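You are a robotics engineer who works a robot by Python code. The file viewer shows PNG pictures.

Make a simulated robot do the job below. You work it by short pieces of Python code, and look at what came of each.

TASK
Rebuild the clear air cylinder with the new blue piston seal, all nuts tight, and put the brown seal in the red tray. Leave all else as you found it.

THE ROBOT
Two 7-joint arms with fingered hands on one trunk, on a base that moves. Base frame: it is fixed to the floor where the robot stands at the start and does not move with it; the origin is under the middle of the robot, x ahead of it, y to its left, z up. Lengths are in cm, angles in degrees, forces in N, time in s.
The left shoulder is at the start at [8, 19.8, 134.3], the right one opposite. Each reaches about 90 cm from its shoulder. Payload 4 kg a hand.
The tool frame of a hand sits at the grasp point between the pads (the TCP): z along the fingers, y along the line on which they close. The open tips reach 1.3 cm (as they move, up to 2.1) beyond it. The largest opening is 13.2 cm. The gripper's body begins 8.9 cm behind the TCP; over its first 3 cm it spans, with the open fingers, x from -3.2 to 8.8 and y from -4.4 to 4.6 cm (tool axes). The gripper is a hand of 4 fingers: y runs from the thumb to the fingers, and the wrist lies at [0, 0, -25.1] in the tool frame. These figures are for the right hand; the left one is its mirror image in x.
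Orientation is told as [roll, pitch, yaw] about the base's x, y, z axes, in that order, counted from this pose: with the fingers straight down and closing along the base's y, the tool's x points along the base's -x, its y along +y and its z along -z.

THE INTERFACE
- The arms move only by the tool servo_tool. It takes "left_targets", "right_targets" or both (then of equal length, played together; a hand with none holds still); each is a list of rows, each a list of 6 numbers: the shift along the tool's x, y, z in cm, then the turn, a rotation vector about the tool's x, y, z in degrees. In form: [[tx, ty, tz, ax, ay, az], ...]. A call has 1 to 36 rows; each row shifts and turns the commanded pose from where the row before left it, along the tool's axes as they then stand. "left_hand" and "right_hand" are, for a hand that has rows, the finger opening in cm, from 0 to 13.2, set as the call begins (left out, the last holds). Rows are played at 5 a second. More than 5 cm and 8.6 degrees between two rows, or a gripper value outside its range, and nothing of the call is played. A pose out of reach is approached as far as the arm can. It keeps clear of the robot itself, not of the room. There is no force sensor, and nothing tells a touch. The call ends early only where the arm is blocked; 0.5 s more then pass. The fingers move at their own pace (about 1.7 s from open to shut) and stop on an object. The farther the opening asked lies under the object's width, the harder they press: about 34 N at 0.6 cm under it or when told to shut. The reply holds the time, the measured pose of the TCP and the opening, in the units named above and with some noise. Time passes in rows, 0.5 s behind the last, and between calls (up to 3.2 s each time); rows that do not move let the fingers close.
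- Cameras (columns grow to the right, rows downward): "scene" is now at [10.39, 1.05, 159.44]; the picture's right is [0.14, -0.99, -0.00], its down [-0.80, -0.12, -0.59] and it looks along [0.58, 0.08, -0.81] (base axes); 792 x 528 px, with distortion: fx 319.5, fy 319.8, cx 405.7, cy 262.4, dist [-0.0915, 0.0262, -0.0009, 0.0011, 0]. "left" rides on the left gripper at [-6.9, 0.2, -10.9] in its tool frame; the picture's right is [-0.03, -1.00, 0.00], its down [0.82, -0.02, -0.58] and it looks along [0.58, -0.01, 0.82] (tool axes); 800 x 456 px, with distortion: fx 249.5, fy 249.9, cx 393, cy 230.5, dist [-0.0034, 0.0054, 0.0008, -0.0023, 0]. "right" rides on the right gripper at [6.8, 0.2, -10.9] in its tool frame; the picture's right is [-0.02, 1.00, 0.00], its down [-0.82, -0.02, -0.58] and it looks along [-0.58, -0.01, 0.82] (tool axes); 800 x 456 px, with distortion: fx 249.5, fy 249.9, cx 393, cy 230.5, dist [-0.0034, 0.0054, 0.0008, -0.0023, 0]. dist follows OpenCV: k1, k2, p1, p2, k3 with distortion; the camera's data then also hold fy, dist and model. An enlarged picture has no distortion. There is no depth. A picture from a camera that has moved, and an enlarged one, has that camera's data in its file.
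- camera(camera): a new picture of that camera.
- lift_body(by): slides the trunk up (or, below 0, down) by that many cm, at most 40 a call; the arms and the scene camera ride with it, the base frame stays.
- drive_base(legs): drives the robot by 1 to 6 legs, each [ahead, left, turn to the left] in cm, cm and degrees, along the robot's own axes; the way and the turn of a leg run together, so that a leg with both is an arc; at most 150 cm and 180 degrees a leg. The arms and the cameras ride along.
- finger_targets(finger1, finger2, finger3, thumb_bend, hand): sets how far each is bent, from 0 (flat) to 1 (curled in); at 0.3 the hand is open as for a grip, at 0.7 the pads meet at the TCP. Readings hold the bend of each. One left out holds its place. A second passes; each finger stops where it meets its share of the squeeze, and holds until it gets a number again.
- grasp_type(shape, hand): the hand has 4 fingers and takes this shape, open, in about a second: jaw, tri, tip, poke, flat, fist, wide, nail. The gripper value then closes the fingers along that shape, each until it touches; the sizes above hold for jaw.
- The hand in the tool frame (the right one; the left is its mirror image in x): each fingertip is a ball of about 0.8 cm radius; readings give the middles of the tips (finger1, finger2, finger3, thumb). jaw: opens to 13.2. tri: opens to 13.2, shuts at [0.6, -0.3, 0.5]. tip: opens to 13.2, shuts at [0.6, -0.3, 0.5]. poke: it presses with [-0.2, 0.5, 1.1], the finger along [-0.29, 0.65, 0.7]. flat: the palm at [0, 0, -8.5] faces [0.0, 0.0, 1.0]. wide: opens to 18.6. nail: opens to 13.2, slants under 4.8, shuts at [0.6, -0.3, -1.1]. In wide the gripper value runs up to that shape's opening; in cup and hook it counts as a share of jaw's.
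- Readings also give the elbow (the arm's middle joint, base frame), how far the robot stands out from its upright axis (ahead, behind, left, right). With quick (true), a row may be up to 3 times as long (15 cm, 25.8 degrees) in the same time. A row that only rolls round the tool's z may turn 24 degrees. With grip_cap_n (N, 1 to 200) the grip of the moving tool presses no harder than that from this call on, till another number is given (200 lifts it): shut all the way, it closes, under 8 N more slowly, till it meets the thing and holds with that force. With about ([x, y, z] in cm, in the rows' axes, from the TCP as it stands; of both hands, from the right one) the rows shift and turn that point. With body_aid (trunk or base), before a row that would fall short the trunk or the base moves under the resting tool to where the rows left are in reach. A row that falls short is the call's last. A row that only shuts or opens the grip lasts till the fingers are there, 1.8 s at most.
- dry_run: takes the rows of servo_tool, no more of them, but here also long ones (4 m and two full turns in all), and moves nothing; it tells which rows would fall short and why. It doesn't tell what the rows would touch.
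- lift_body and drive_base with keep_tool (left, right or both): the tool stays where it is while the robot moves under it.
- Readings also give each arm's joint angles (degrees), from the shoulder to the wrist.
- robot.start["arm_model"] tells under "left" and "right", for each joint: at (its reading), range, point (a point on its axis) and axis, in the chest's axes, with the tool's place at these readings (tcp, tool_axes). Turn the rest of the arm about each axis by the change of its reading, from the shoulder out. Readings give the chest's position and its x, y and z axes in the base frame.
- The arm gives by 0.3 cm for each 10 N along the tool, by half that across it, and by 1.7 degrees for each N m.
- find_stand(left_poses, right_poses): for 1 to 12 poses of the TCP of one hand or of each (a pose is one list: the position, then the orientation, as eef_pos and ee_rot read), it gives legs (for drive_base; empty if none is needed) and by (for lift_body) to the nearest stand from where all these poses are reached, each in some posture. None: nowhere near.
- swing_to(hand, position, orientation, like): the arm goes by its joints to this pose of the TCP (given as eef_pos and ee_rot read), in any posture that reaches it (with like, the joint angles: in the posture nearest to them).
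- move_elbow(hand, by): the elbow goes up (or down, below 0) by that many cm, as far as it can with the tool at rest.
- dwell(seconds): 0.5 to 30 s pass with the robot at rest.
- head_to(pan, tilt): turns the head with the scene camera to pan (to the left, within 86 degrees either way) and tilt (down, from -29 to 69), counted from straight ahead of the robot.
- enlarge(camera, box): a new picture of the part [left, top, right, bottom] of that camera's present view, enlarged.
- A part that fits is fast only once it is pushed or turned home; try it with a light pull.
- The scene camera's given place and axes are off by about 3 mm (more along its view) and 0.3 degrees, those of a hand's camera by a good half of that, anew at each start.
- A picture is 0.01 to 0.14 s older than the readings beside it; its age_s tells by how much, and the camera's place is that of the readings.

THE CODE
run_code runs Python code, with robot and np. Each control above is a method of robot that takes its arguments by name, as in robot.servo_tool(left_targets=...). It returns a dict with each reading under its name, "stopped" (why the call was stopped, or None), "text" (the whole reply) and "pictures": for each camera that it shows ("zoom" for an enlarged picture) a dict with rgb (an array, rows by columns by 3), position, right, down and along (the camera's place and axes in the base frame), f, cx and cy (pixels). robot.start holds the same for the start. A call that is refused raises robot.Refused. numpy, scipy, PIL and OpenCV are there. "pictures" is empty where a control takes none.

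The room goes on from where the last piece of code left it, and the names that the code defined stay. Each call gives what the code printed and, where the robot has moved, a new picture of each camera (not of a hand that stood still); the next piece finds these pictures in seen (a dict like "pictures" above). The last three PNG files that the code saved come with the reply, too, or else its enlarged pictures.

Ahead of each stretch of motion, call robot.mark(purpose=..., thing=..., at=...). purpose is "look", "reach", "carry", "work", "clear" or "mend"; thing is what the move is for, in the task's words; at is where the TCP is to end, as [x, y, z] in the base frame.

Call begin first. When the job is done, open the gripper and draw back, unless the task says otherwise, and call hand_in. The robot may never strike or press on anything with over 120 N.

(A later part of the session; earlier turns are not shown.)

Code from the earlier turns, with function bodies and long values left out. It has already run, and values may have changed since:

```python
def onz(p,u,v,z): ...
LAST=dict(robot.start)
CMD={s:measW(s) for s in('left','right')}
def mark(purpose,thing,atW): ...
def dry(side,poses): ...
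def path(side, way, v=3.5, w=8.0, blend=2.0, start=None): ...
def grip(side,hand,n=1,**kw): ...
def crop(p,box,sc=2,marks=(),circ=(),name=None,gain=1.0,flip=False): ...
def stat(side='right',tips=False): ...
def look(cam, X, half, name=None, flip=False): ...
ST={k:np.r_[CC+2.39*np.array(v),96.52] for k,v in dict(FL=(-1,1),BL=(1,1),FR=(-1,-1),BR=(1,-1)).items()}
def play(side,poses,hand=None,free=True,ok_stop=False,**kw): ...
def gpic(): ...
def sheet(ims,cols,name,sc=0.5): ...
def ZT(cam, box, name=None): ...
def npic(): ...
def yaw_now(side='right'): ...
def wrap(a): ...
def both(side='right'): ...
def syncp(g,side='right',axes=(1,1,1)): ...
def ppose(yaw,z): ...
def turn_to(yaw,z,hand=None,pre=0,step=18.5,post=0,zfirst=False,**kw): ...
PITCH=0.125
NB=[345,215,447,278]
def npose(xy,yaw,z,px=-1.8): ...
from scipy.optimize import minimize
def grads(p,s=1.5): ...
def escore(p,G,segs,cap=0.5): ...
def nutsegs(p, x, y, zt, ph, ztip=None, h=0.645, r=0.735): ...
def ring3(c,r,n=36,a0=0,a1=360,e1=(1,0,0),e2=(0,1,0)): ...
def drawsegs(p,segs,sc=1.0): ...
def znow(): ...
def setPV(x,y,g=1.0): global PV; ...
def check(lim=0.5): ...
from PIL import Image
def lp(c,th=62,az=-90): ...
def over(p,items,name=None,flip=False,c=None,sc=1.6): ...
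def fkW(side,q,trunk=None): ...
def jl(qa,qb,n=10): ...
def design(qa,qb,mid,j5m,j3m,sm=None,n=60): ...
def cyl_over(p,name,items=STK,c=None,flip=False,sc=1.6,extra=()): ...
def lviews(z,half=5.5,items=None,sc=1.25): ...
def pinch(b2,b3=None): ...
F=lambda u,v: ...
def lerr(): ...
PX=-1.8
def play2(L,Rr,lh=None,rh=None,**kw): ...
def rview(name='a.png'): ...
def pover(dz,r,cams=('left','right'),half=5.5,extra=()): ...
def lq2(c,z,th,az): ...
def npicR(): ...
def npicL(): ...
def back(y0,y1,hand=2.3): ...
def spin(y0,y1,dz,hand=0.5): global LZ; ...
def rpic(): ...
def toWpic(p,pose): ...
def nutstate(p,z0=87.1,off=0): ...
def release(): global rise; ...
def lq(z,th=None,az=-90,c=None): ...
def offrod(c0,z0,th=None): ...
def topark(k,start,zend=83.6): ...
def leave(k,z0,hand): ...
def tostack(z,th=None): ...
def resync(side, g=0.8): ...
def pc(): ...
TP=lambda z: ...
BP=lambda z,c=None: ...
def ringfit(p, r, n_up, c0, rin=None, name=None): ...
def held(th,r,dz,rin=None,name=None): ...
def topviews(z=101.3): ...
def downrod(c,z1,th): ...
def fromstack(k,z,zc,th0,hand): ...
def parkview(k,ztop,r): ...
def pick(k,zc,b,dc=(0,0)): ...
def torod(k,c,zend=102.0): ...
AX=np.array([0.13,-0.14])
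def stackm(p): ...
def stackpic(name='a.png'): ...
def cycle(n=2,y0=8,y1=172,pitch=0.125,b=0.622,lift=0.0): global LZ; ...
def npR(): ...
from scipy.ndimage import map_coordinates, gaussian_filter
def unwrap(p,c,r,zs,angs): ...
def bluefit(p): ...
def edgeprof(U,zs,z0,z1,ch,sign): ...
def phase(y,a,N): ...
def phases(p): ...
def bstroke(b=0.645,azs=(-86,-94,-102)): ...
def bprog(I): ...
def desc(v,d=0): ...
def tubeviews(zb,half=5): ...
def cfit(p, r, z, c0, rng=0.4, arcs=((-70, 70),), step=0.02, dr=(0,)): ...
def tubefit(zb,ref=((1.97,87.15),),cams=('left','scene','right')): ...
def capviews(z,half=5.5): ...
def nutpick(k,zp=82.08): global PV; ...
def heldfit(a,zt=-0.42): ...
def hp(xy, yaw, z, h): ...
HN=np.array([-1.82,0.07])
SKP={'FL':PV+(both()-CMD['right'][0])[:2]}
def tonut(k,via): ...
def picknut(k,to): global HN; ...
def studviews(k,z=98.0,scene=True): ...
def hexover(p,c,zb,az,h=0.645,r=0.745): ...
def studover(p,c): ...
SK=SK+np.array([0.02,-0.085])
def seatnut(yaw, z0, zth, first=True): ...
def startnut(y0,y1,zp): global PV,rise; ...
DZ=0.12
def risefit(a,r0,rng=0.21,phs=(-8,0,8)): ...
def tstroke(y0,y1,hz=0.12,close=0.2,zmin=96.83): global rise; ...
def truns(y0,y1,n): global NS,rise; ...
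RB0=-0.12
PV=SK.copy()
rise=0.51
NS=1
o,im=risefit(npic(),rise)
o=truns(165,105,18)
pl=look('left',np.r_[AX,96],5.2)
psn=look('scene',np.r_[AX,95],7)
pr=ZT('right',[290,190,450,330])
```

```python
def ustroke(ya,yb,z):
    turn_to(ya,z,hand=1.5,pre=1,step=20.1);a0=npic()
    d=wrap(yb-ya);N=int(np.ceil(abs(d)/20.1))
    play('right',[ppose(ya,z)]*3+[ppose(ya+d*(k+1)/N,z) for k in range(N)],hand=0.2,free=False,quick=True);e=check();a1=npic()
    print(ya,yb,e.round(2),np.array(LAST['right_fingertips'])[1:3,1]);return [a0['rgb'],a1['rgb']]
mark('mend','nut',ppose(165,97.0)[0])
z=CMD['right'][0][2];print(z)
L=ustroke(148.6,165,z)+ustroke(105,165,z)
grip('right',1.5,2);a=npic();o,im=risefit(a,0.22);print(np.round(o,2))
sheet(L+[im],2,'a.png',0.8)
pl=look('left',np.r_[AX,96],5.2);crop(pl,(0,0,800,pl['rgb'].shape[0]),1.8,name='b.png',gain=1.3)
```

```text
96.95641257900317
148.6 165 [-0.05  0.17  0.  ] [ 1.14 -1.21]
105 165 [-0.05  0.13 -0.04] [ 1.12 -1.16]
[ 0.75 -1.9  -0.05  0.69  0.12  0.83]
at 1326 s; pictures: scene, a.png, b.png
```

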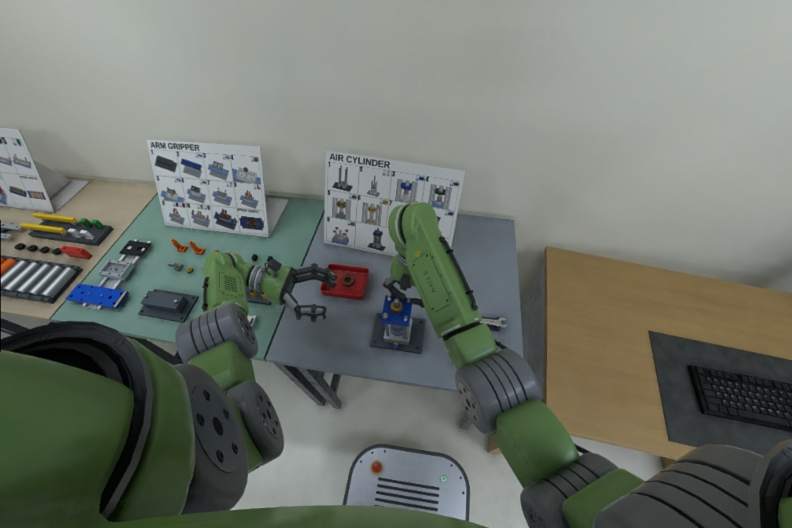

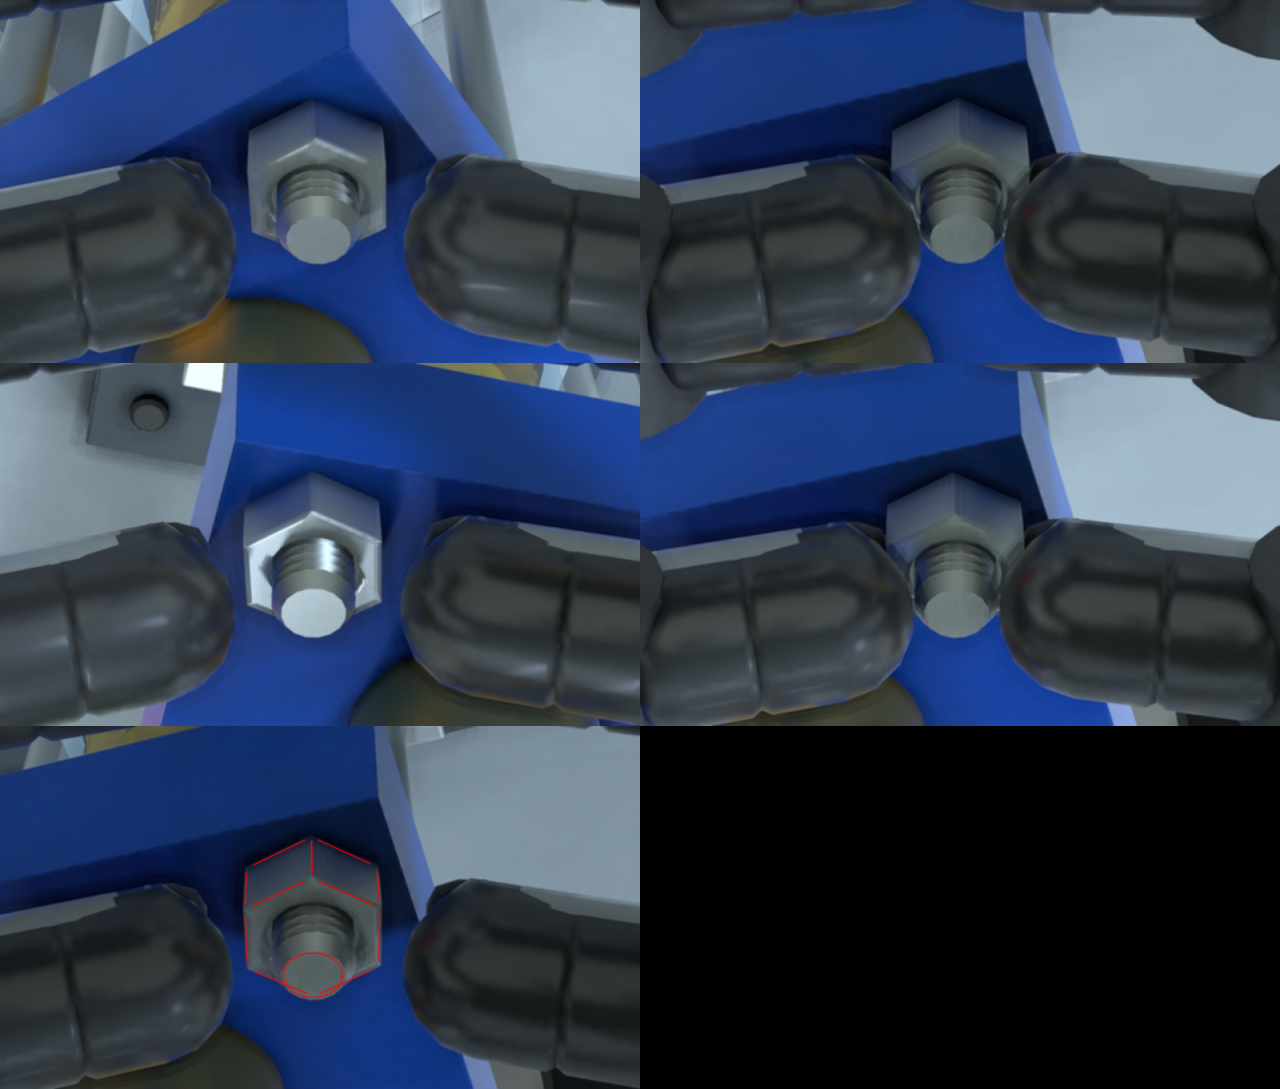

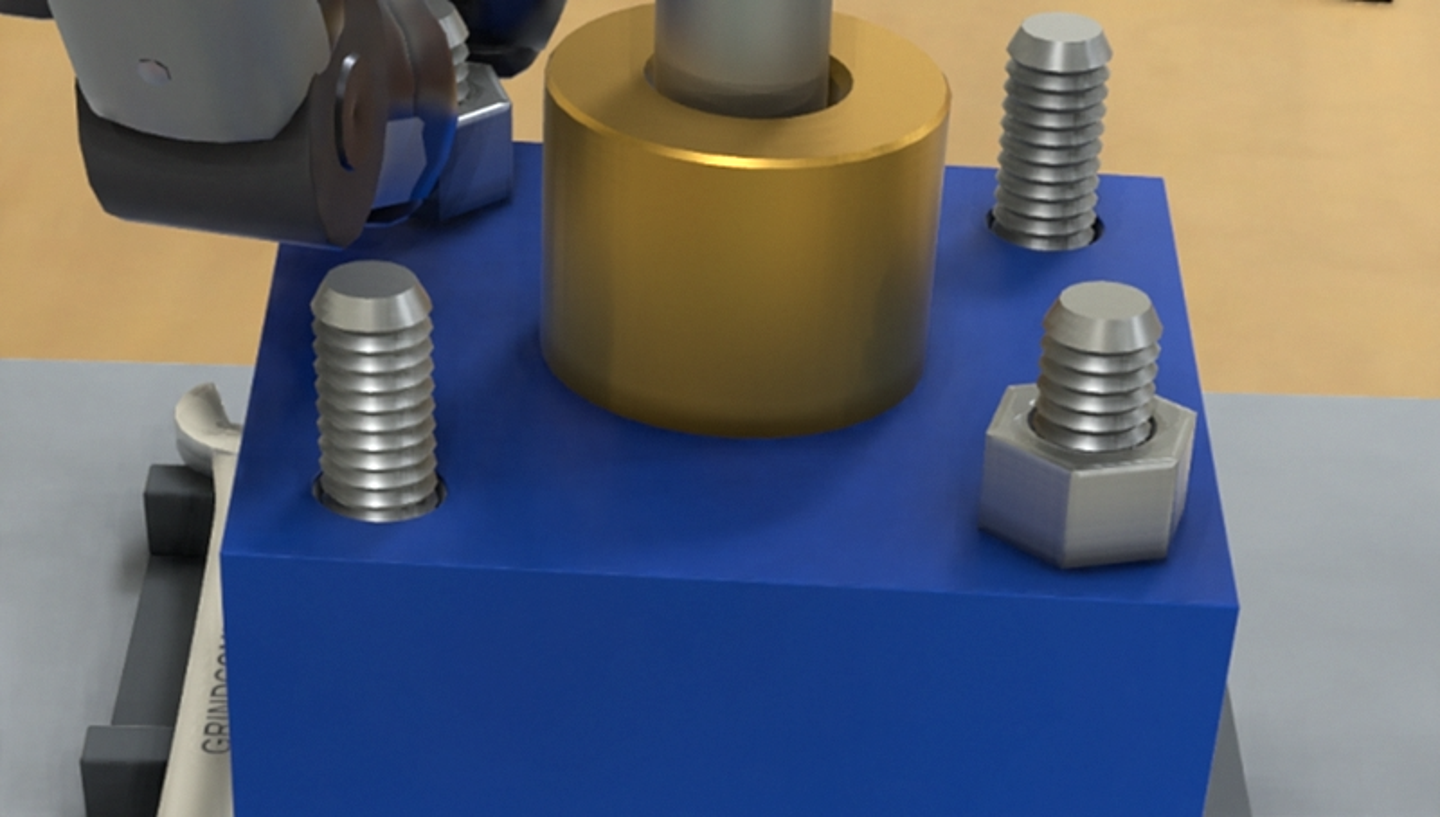

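```python
SKP['BR']=PV+(both()-CMD['right'][0])[:2]*0.7;ANG={'BR':840,'FL':1527}
resync('right',0.6);PVF=np.array([-2.17,2.23])
mark('mend','nut',npose(PVF,-42,96.75)[0])
ps=path('right',[ppose(160,99.5),npose([1.8,-1.9],128,102.1),npose([-1.5,1.5],-5,102.1),npose(PVF,-42,99.6),npose(PVF,-42,97.7)],v=2.5,w=8.4,blend=1.6)
dry('right',ps);play('right',ps,hand=1.8);stat('right');PV=PVF.copy();DZ=0.0
a=ZT('right',NB);o,im=risefit(a,-0.03,rng=0.28,phs=range(-28,33,8));print(np.round(o,2));Image.fromarray(im).save('a.png')
pl=look('left',np.r_[AX,96],5.2);crop(pl,(0,0,800,pl['rgb'].shape[0]),1.8,name='b.png',gain=1.3)
```

```text
every row is in reach
right t 1331.7 pos [-3.48  3.52 97.75] rpy [ -0.08  -0.32 -42.14] err [0.02 0.06 0.04] [-0.2  -0.14 -0.1 ] open 1.8 j [-43.  15.  22.  80. 110. 159. 105.] trunk 139.62 stop None
[ 0.68 -1.85 -0.03  1.88 -0.19  0.96]
at 1332 s; pictures: scene, right, a.png, b.png
```

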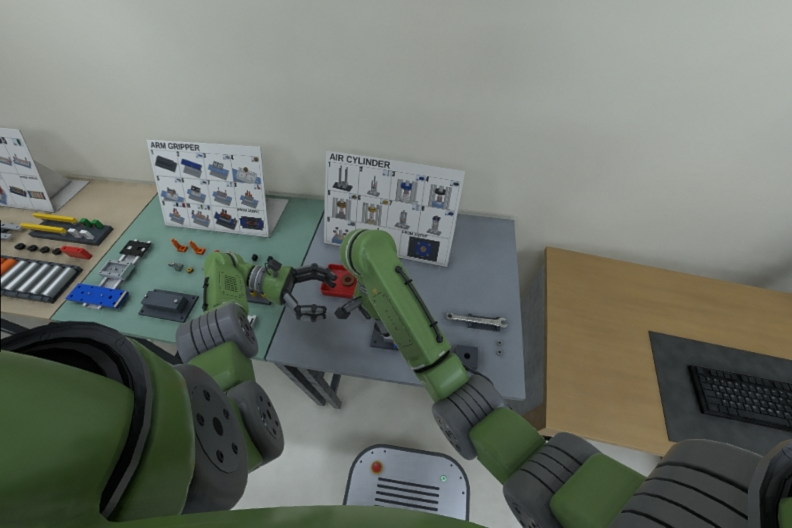

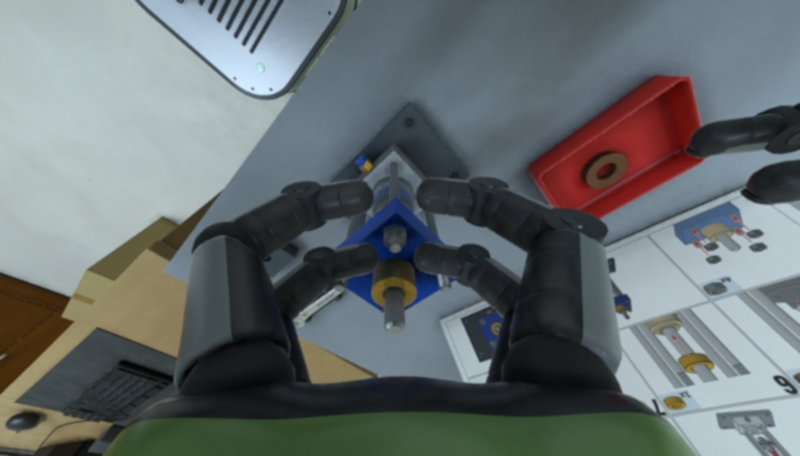

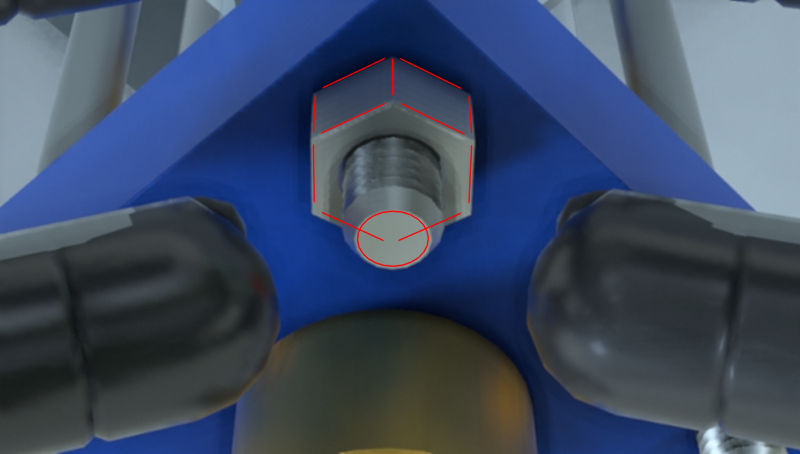

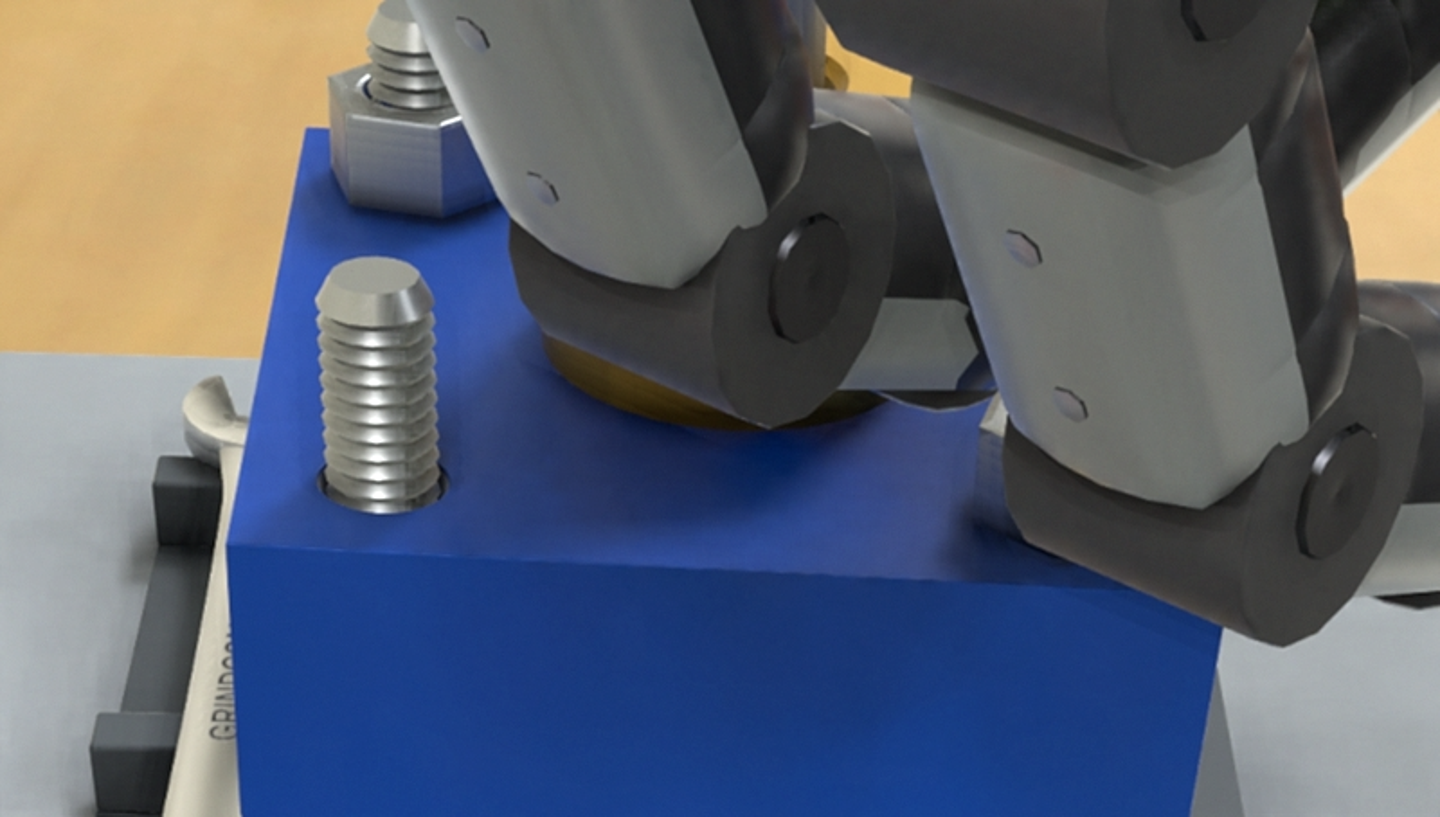

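```python
setPV(-1.83,-0.04,1.0)
play('right',[ppose(-43.5,z) for z in(97.3,96.95)],hand=1.5,free=False)
L=ustroke(-43.5,-15,96.76)
L+=ustroke(-75,-15,96.78)
grip('right',1.5,2);a=npic();o,im=risefit(a,0.0,phs=range(-28,33,8));print(np.round(o,2))
sheet(L+[im],2,'a.png',0.8)
pl=look('left',np.r_[AX,96],5.2);crop(pl,(0,0,800,pl['rgb'].shape[0]),1.8,name='b.png',gain=1.3)
```

```text
-43.5 -15 [-0.07  0.14 -0.  ] [ 1.14 -1.29]
-75 -15 [-0.01  0.17 -0.06] [ 1.08 -1.34]
[ 0.65 -1.85  0.02  0.65 -0.16  0.92]
at 1341 s; pictures: scene, right, a.png, b.png
```

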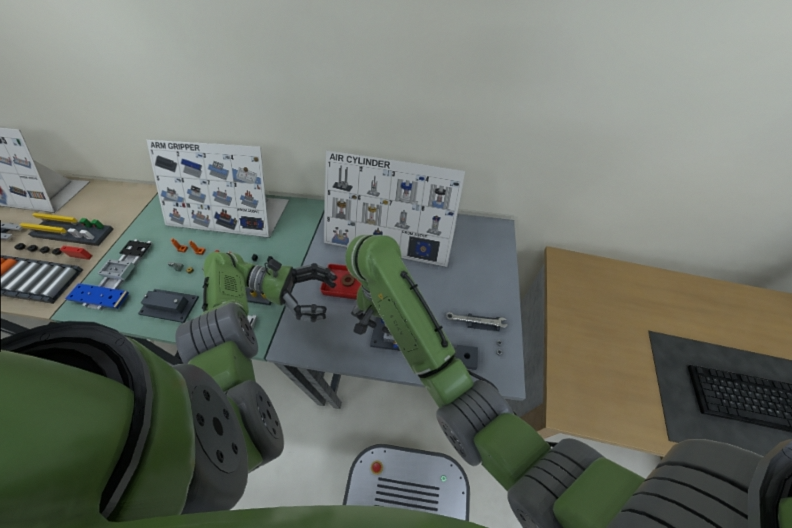

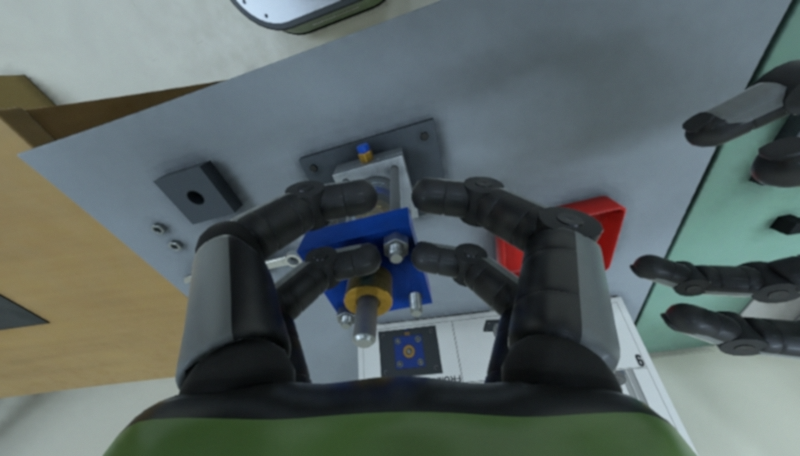

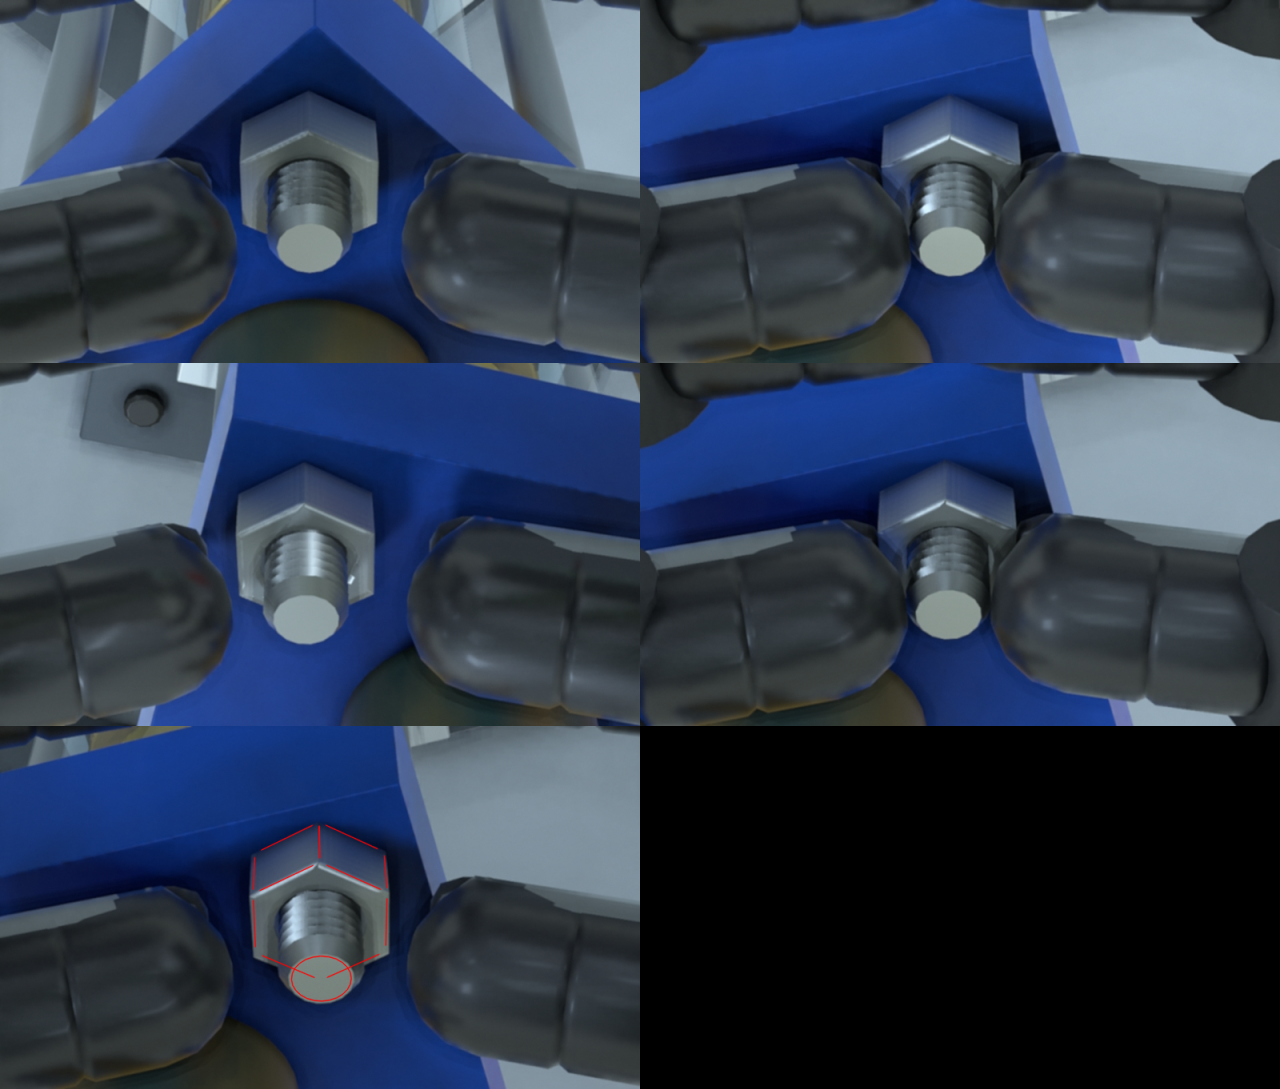

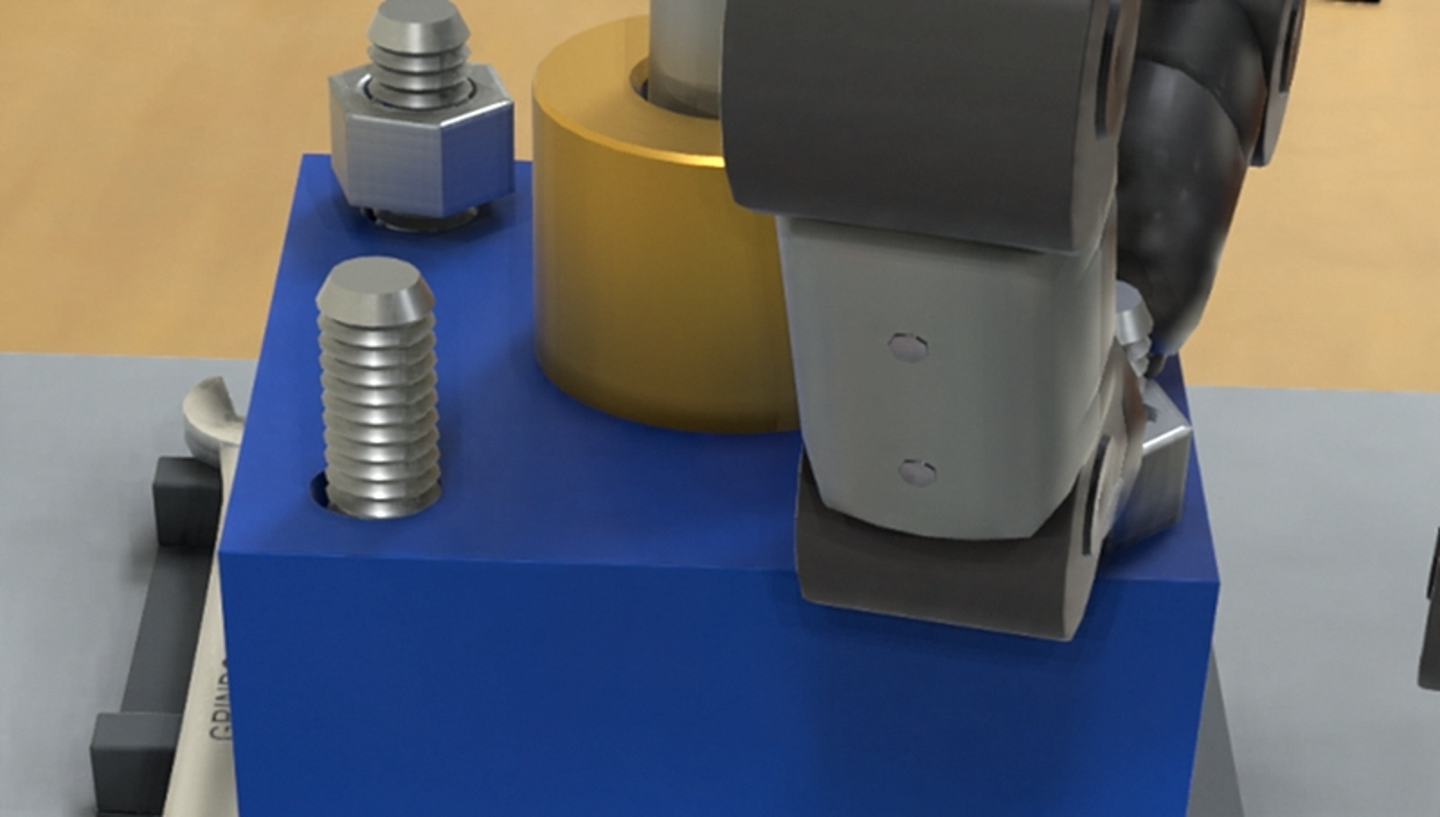

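```python
ANG['FL']=1440;SKP['FL']=PV+(both()-CMD['right'][0])[:2]*0.7
tonut('BR',[npose([-5.5,-1.5],-12,101),npose([-4.5,-16],-5,97)])
o,ZTN=picknut('BR',npose(ST['FR'],15,97.2)[0])
```

```text
every row is in reach
right t 1345.0 pos [ -3.3  -28.11  83.08] rpy [ 0.15  0.14 -0.21] err [ 0.08 -0.08 -0.06] [ 0.11  0.11 -0.16] open 1.75 j [  0. -15.  30.  81. 140. 118.  50.] trunk 140.07 stop None
on table [ 0.62 -1.81  0.15  0.12]
down [-0.06 -0.04  0.04]
before pinch [ 0.68 -1.82  0.    0.11]
[[-1.81, 1.11, -0.91], [-1.73, -1.26, -1.15]]
held [ 0.56 -1.8  -0.05 -1.05] zt -0.35
at 1349 s; pictures: scene, right, a.png
```

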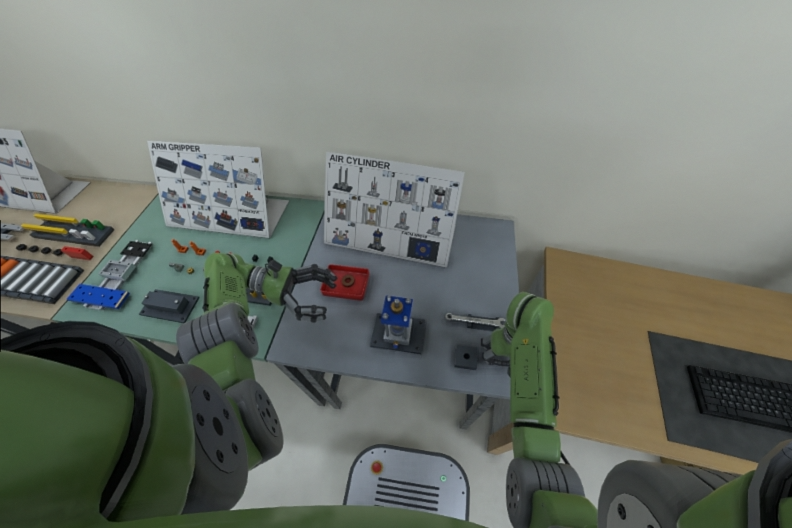

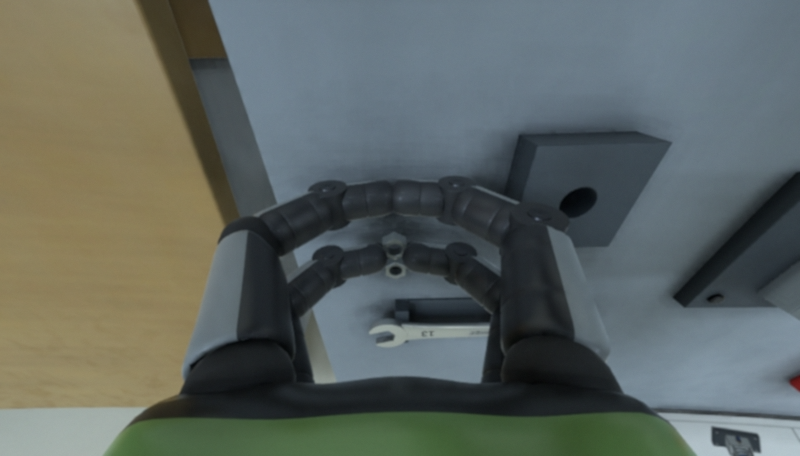

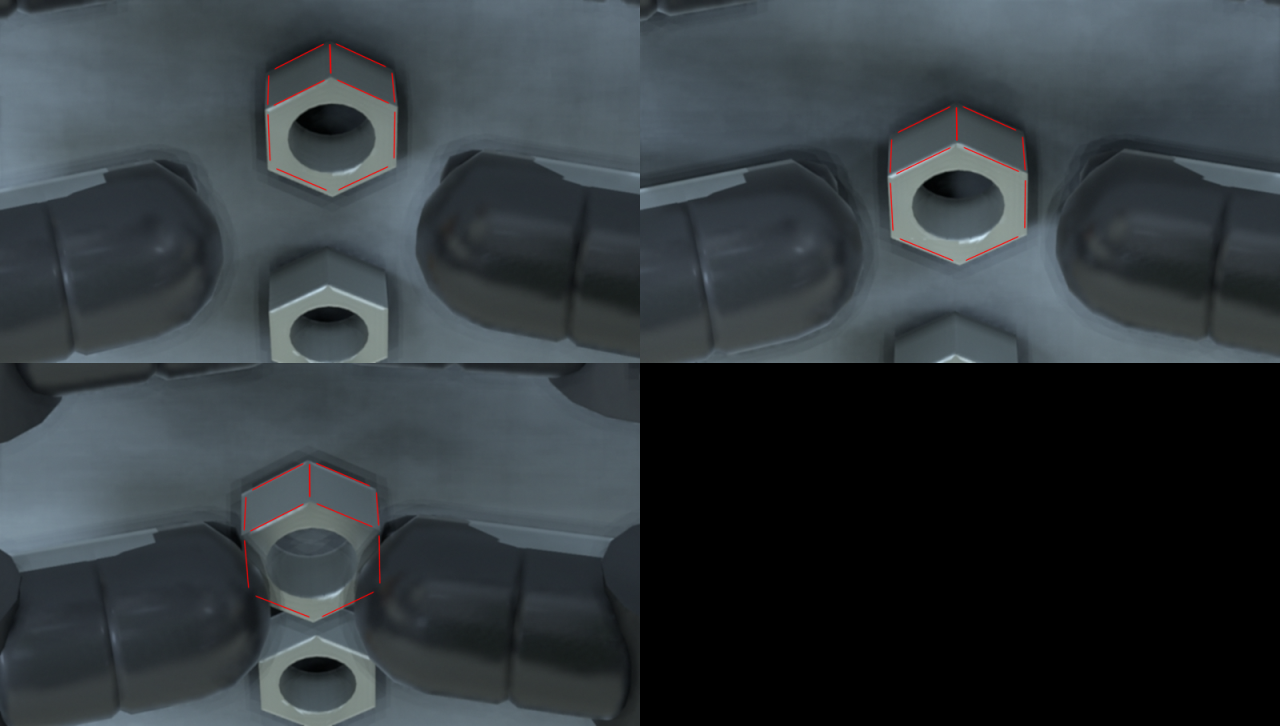

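```python
OFS=np.array([0.14,0.08]);SK=ST['FR'][:2]+OFS;resync('right',0.7)
ps=path('right',[npose([-1.7,-27.5],5,87),npose([-2.4,-18],35,97),npose([-2.6,-8],68,100.3),hp(SK,75,100.3,HN),hp(SK,75,98.62,HN)],v=3.2,w=8.4,blend=1.8)
dry('right',ps);play('right',ps);stat('right',True)
V=studviews('FR')
```

```text
every row is in reach
right t 1352.2 pos [-2.82 -4.21 98.47] rpy [-0.08 -0.08 75.07] err [-0.08  0.06 -0.11] [ 0.04 -0.07  0.05] open 0.0 j [-34. -10.  61.  61. 122. 144.  -8.] trunk 140.16 stop None
  tips [[1.82, 0.49, -1.21], [-1.81, 1.11, -0.91], [-1.76, -1.13, -1.0], [1.86, -0.47, -1.22]] [0.77, 0.73, 0.73, 0.86]
at 1352 s; pictures: scene, right, a.png, b.png, c.png
```

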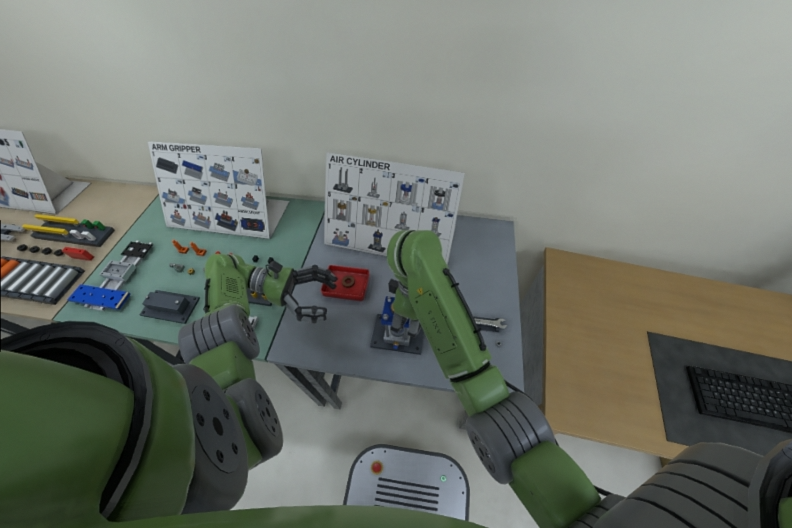

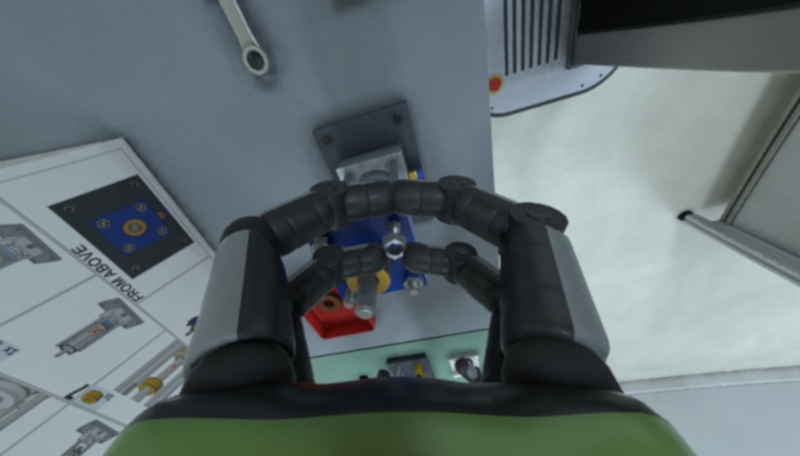

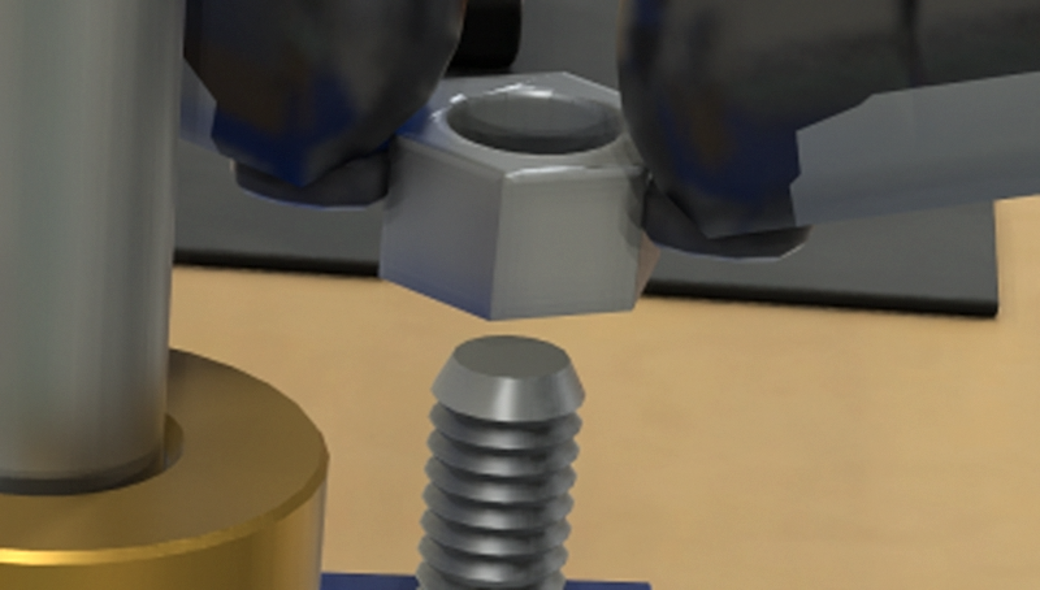

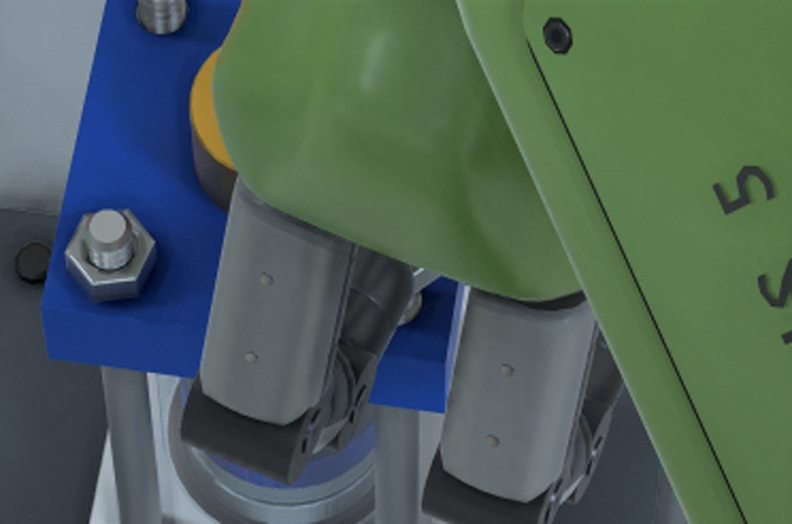

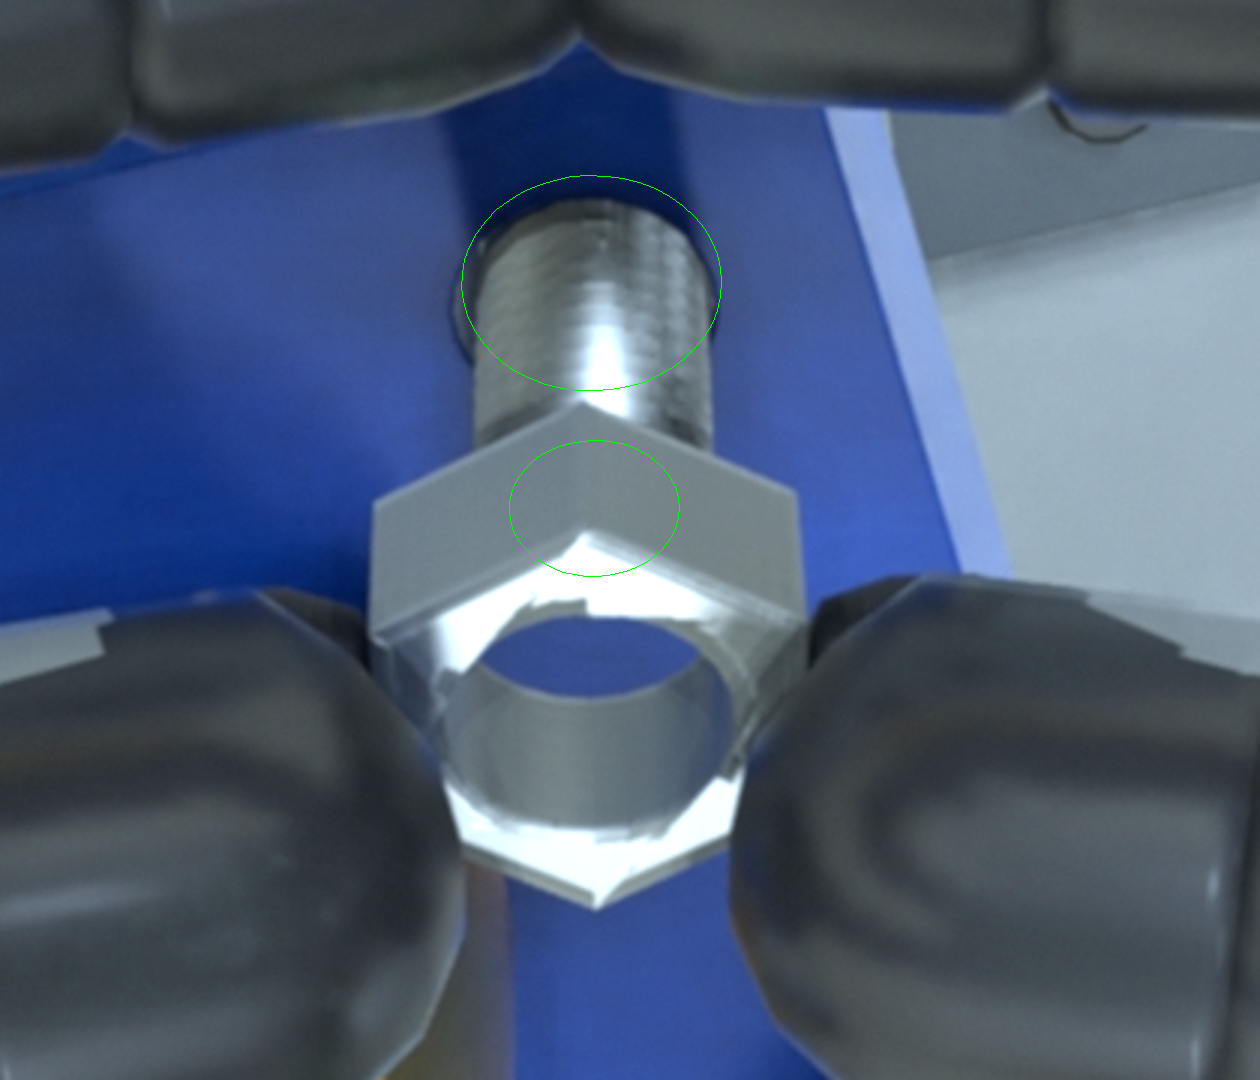

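```python
pr=V[1]
def cpx(u,v): return u/3+200-0.33,v/3+60-0.33
N_=onz(pr,*cpx(589,722),-0.35);dY=0
for it in range(3):
    Q=onz(pr,*cpx(593,205),-0.35+1.083+0.35*dY+1.425);S_=Q-[0.4,0,0];d=CMD['right'][1]@np.r_[(S_-N_)[:2],0];dY=-d[1]
    print(N_,S_,'stud-nut in W',d)
```

```text
[-1.8  -0.07 -0.35] [-1.97 -0.04  2.16] stud-nut in W [0.01 0.17 0.  ]
[-1.8  -0.07 -0.35] [-1.93 -0.04  2.1 ] stud-nut in W [-0.    0.13  0.  ]
[-1.8  -0.07 -0.35] [-1.94 -0.04  2.11] stud-nut in W [0.   0.14 0.  ]
at 1352 s; pictures: none, as the robot has not moved
```

```python
SK=SK+np.array([0.0,0.12])
e,a0=seatnut(75,98.23,97.4)
pl=look('left',np.r_[ST['FR'][:2],97.6],2.4,'a.png')
```

```text
in [-0.04  0.12 -0.07]
at 1354 s; pictures: scene, right, b.png, a.png
```

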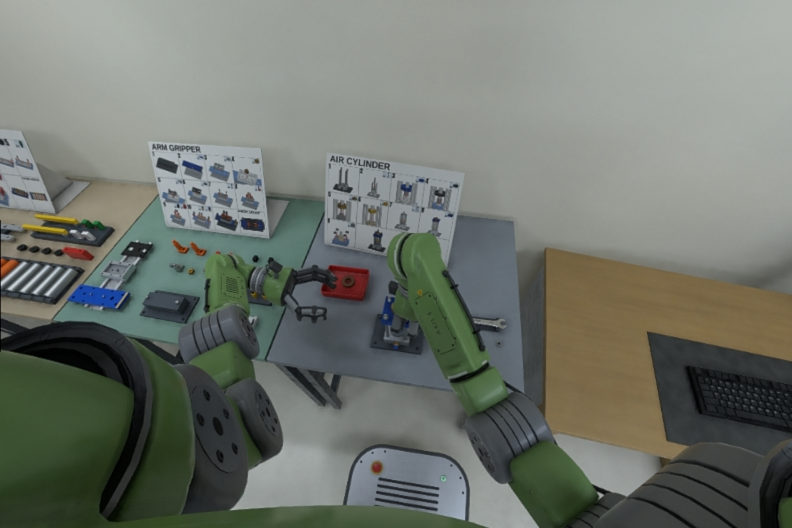

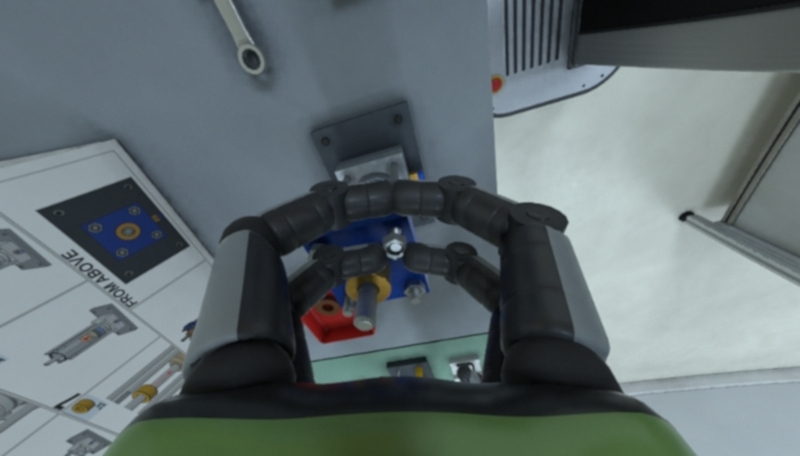

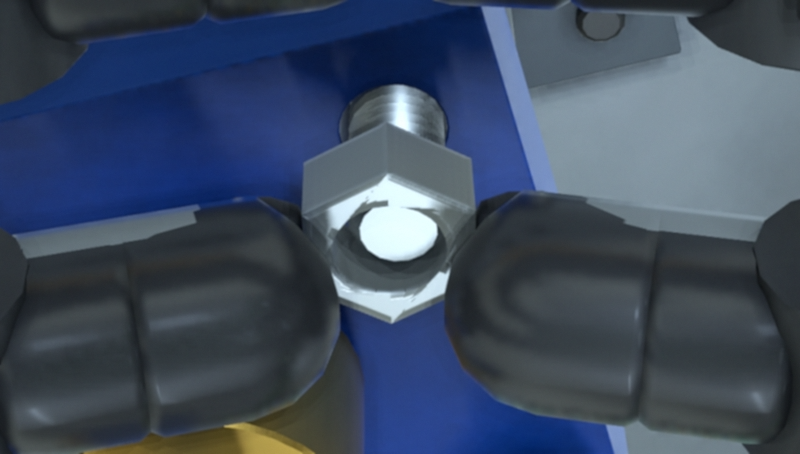

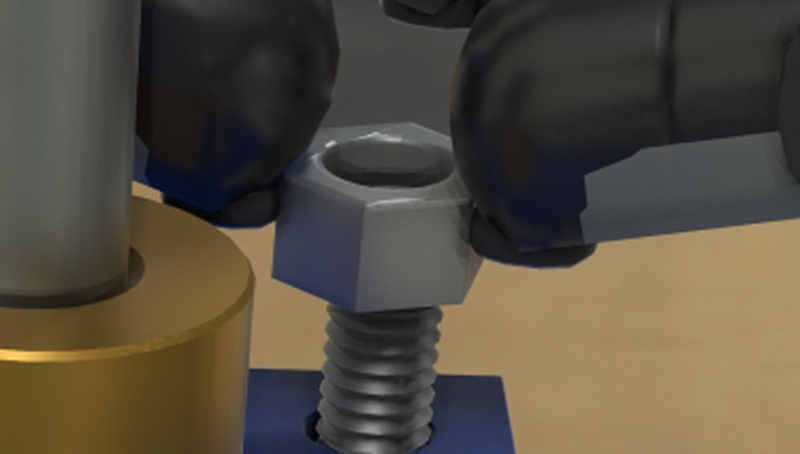

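```python
DZ=0.0;RB0=-0.12
def startnut(y0,y1,zp):
    global PV,rise,NS
    z=CMD['right'][0][2]
    play('right',[hp(SK,y0,v,HN) for v in((z+zp)/2,zp)],free=False);print((both()-CMD['right'][0]).round(2))
    mark('work','nut',hp(SK,y1,96.75,HN)[0])
    play('right',[hp(SK,y,zp-0.02,HN) for y in np.linspace(y0,y1,4)[1:]],free=False,quick=True);print(check())
    PV=SK.copy();rise=0.49;NS=1
    turn_to(y0,97.15,hand=1.5,pre=1,step=20.1)
    o,im=risefit(npic(),rise);print('start',np.round(o,2));Image.fromarray(im).save('b.png')
    assert o[0]>0.55 and abs(o[1]-PX)<0.3
    setPV(o[1],o[2],0.5);return o
tstroke.__defaults__=(0.1,0.2,96.73)
o=startnut(75,15,97.2)
o=truns(75,15,7)
```

```text
[ 0.   -0.02  0.07]
[-0.03  0.05  0.09]
start [ 0.82 -1.95  0.08  1.34  0.35  0.6 ]
2 fit [ 0.84 -1.8   0.06 -1.12  0.28  0.7 ] model 0.35 [ 0.05 -0.09  0.02] [ 1.19 -1.24]
3 fit [ 0.85 -1.86  0.07  1.01  0.28  0.61] model 0.31 [ 0.17 -0.03 -0.  ] [ 1.12 -1.22]
4 fit [ 0.85 -1.8   0.06  1.04  0.25  0.68] model 0.29 [ 0.08 -0.07  0.02] [ 1.17 -1.29]
5 fit [ 0.84 -1.72 -0.02 -0.42  0.23  0.84] model 0.27 [ 0.08 -0.09  0.05] [ 1.04 -1.21]
6 fit [ 0.86 -1.84  0.03  1.9   0.21  0.8 ] model 0.24 [0.11 0.03 0.09] [ 1.12 -1.22]
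7 fit [ 0.84 -1.83 -0.03 -1.23  0.21  0.81] model 0.21 [0.08 0.05 0.  ] [ 1.14 -1.31]
8 fit [ 0.84 -1.77  0.11 -0.97  0.19  0.85] model 0.19 [0.11 0.01 0.09] [ 1.05 -1.33]
t 1387.9 PV [-2.32 -2.34] trunk 140.72
at 1388 s; pictures: scene, right, b.png, a.png
```

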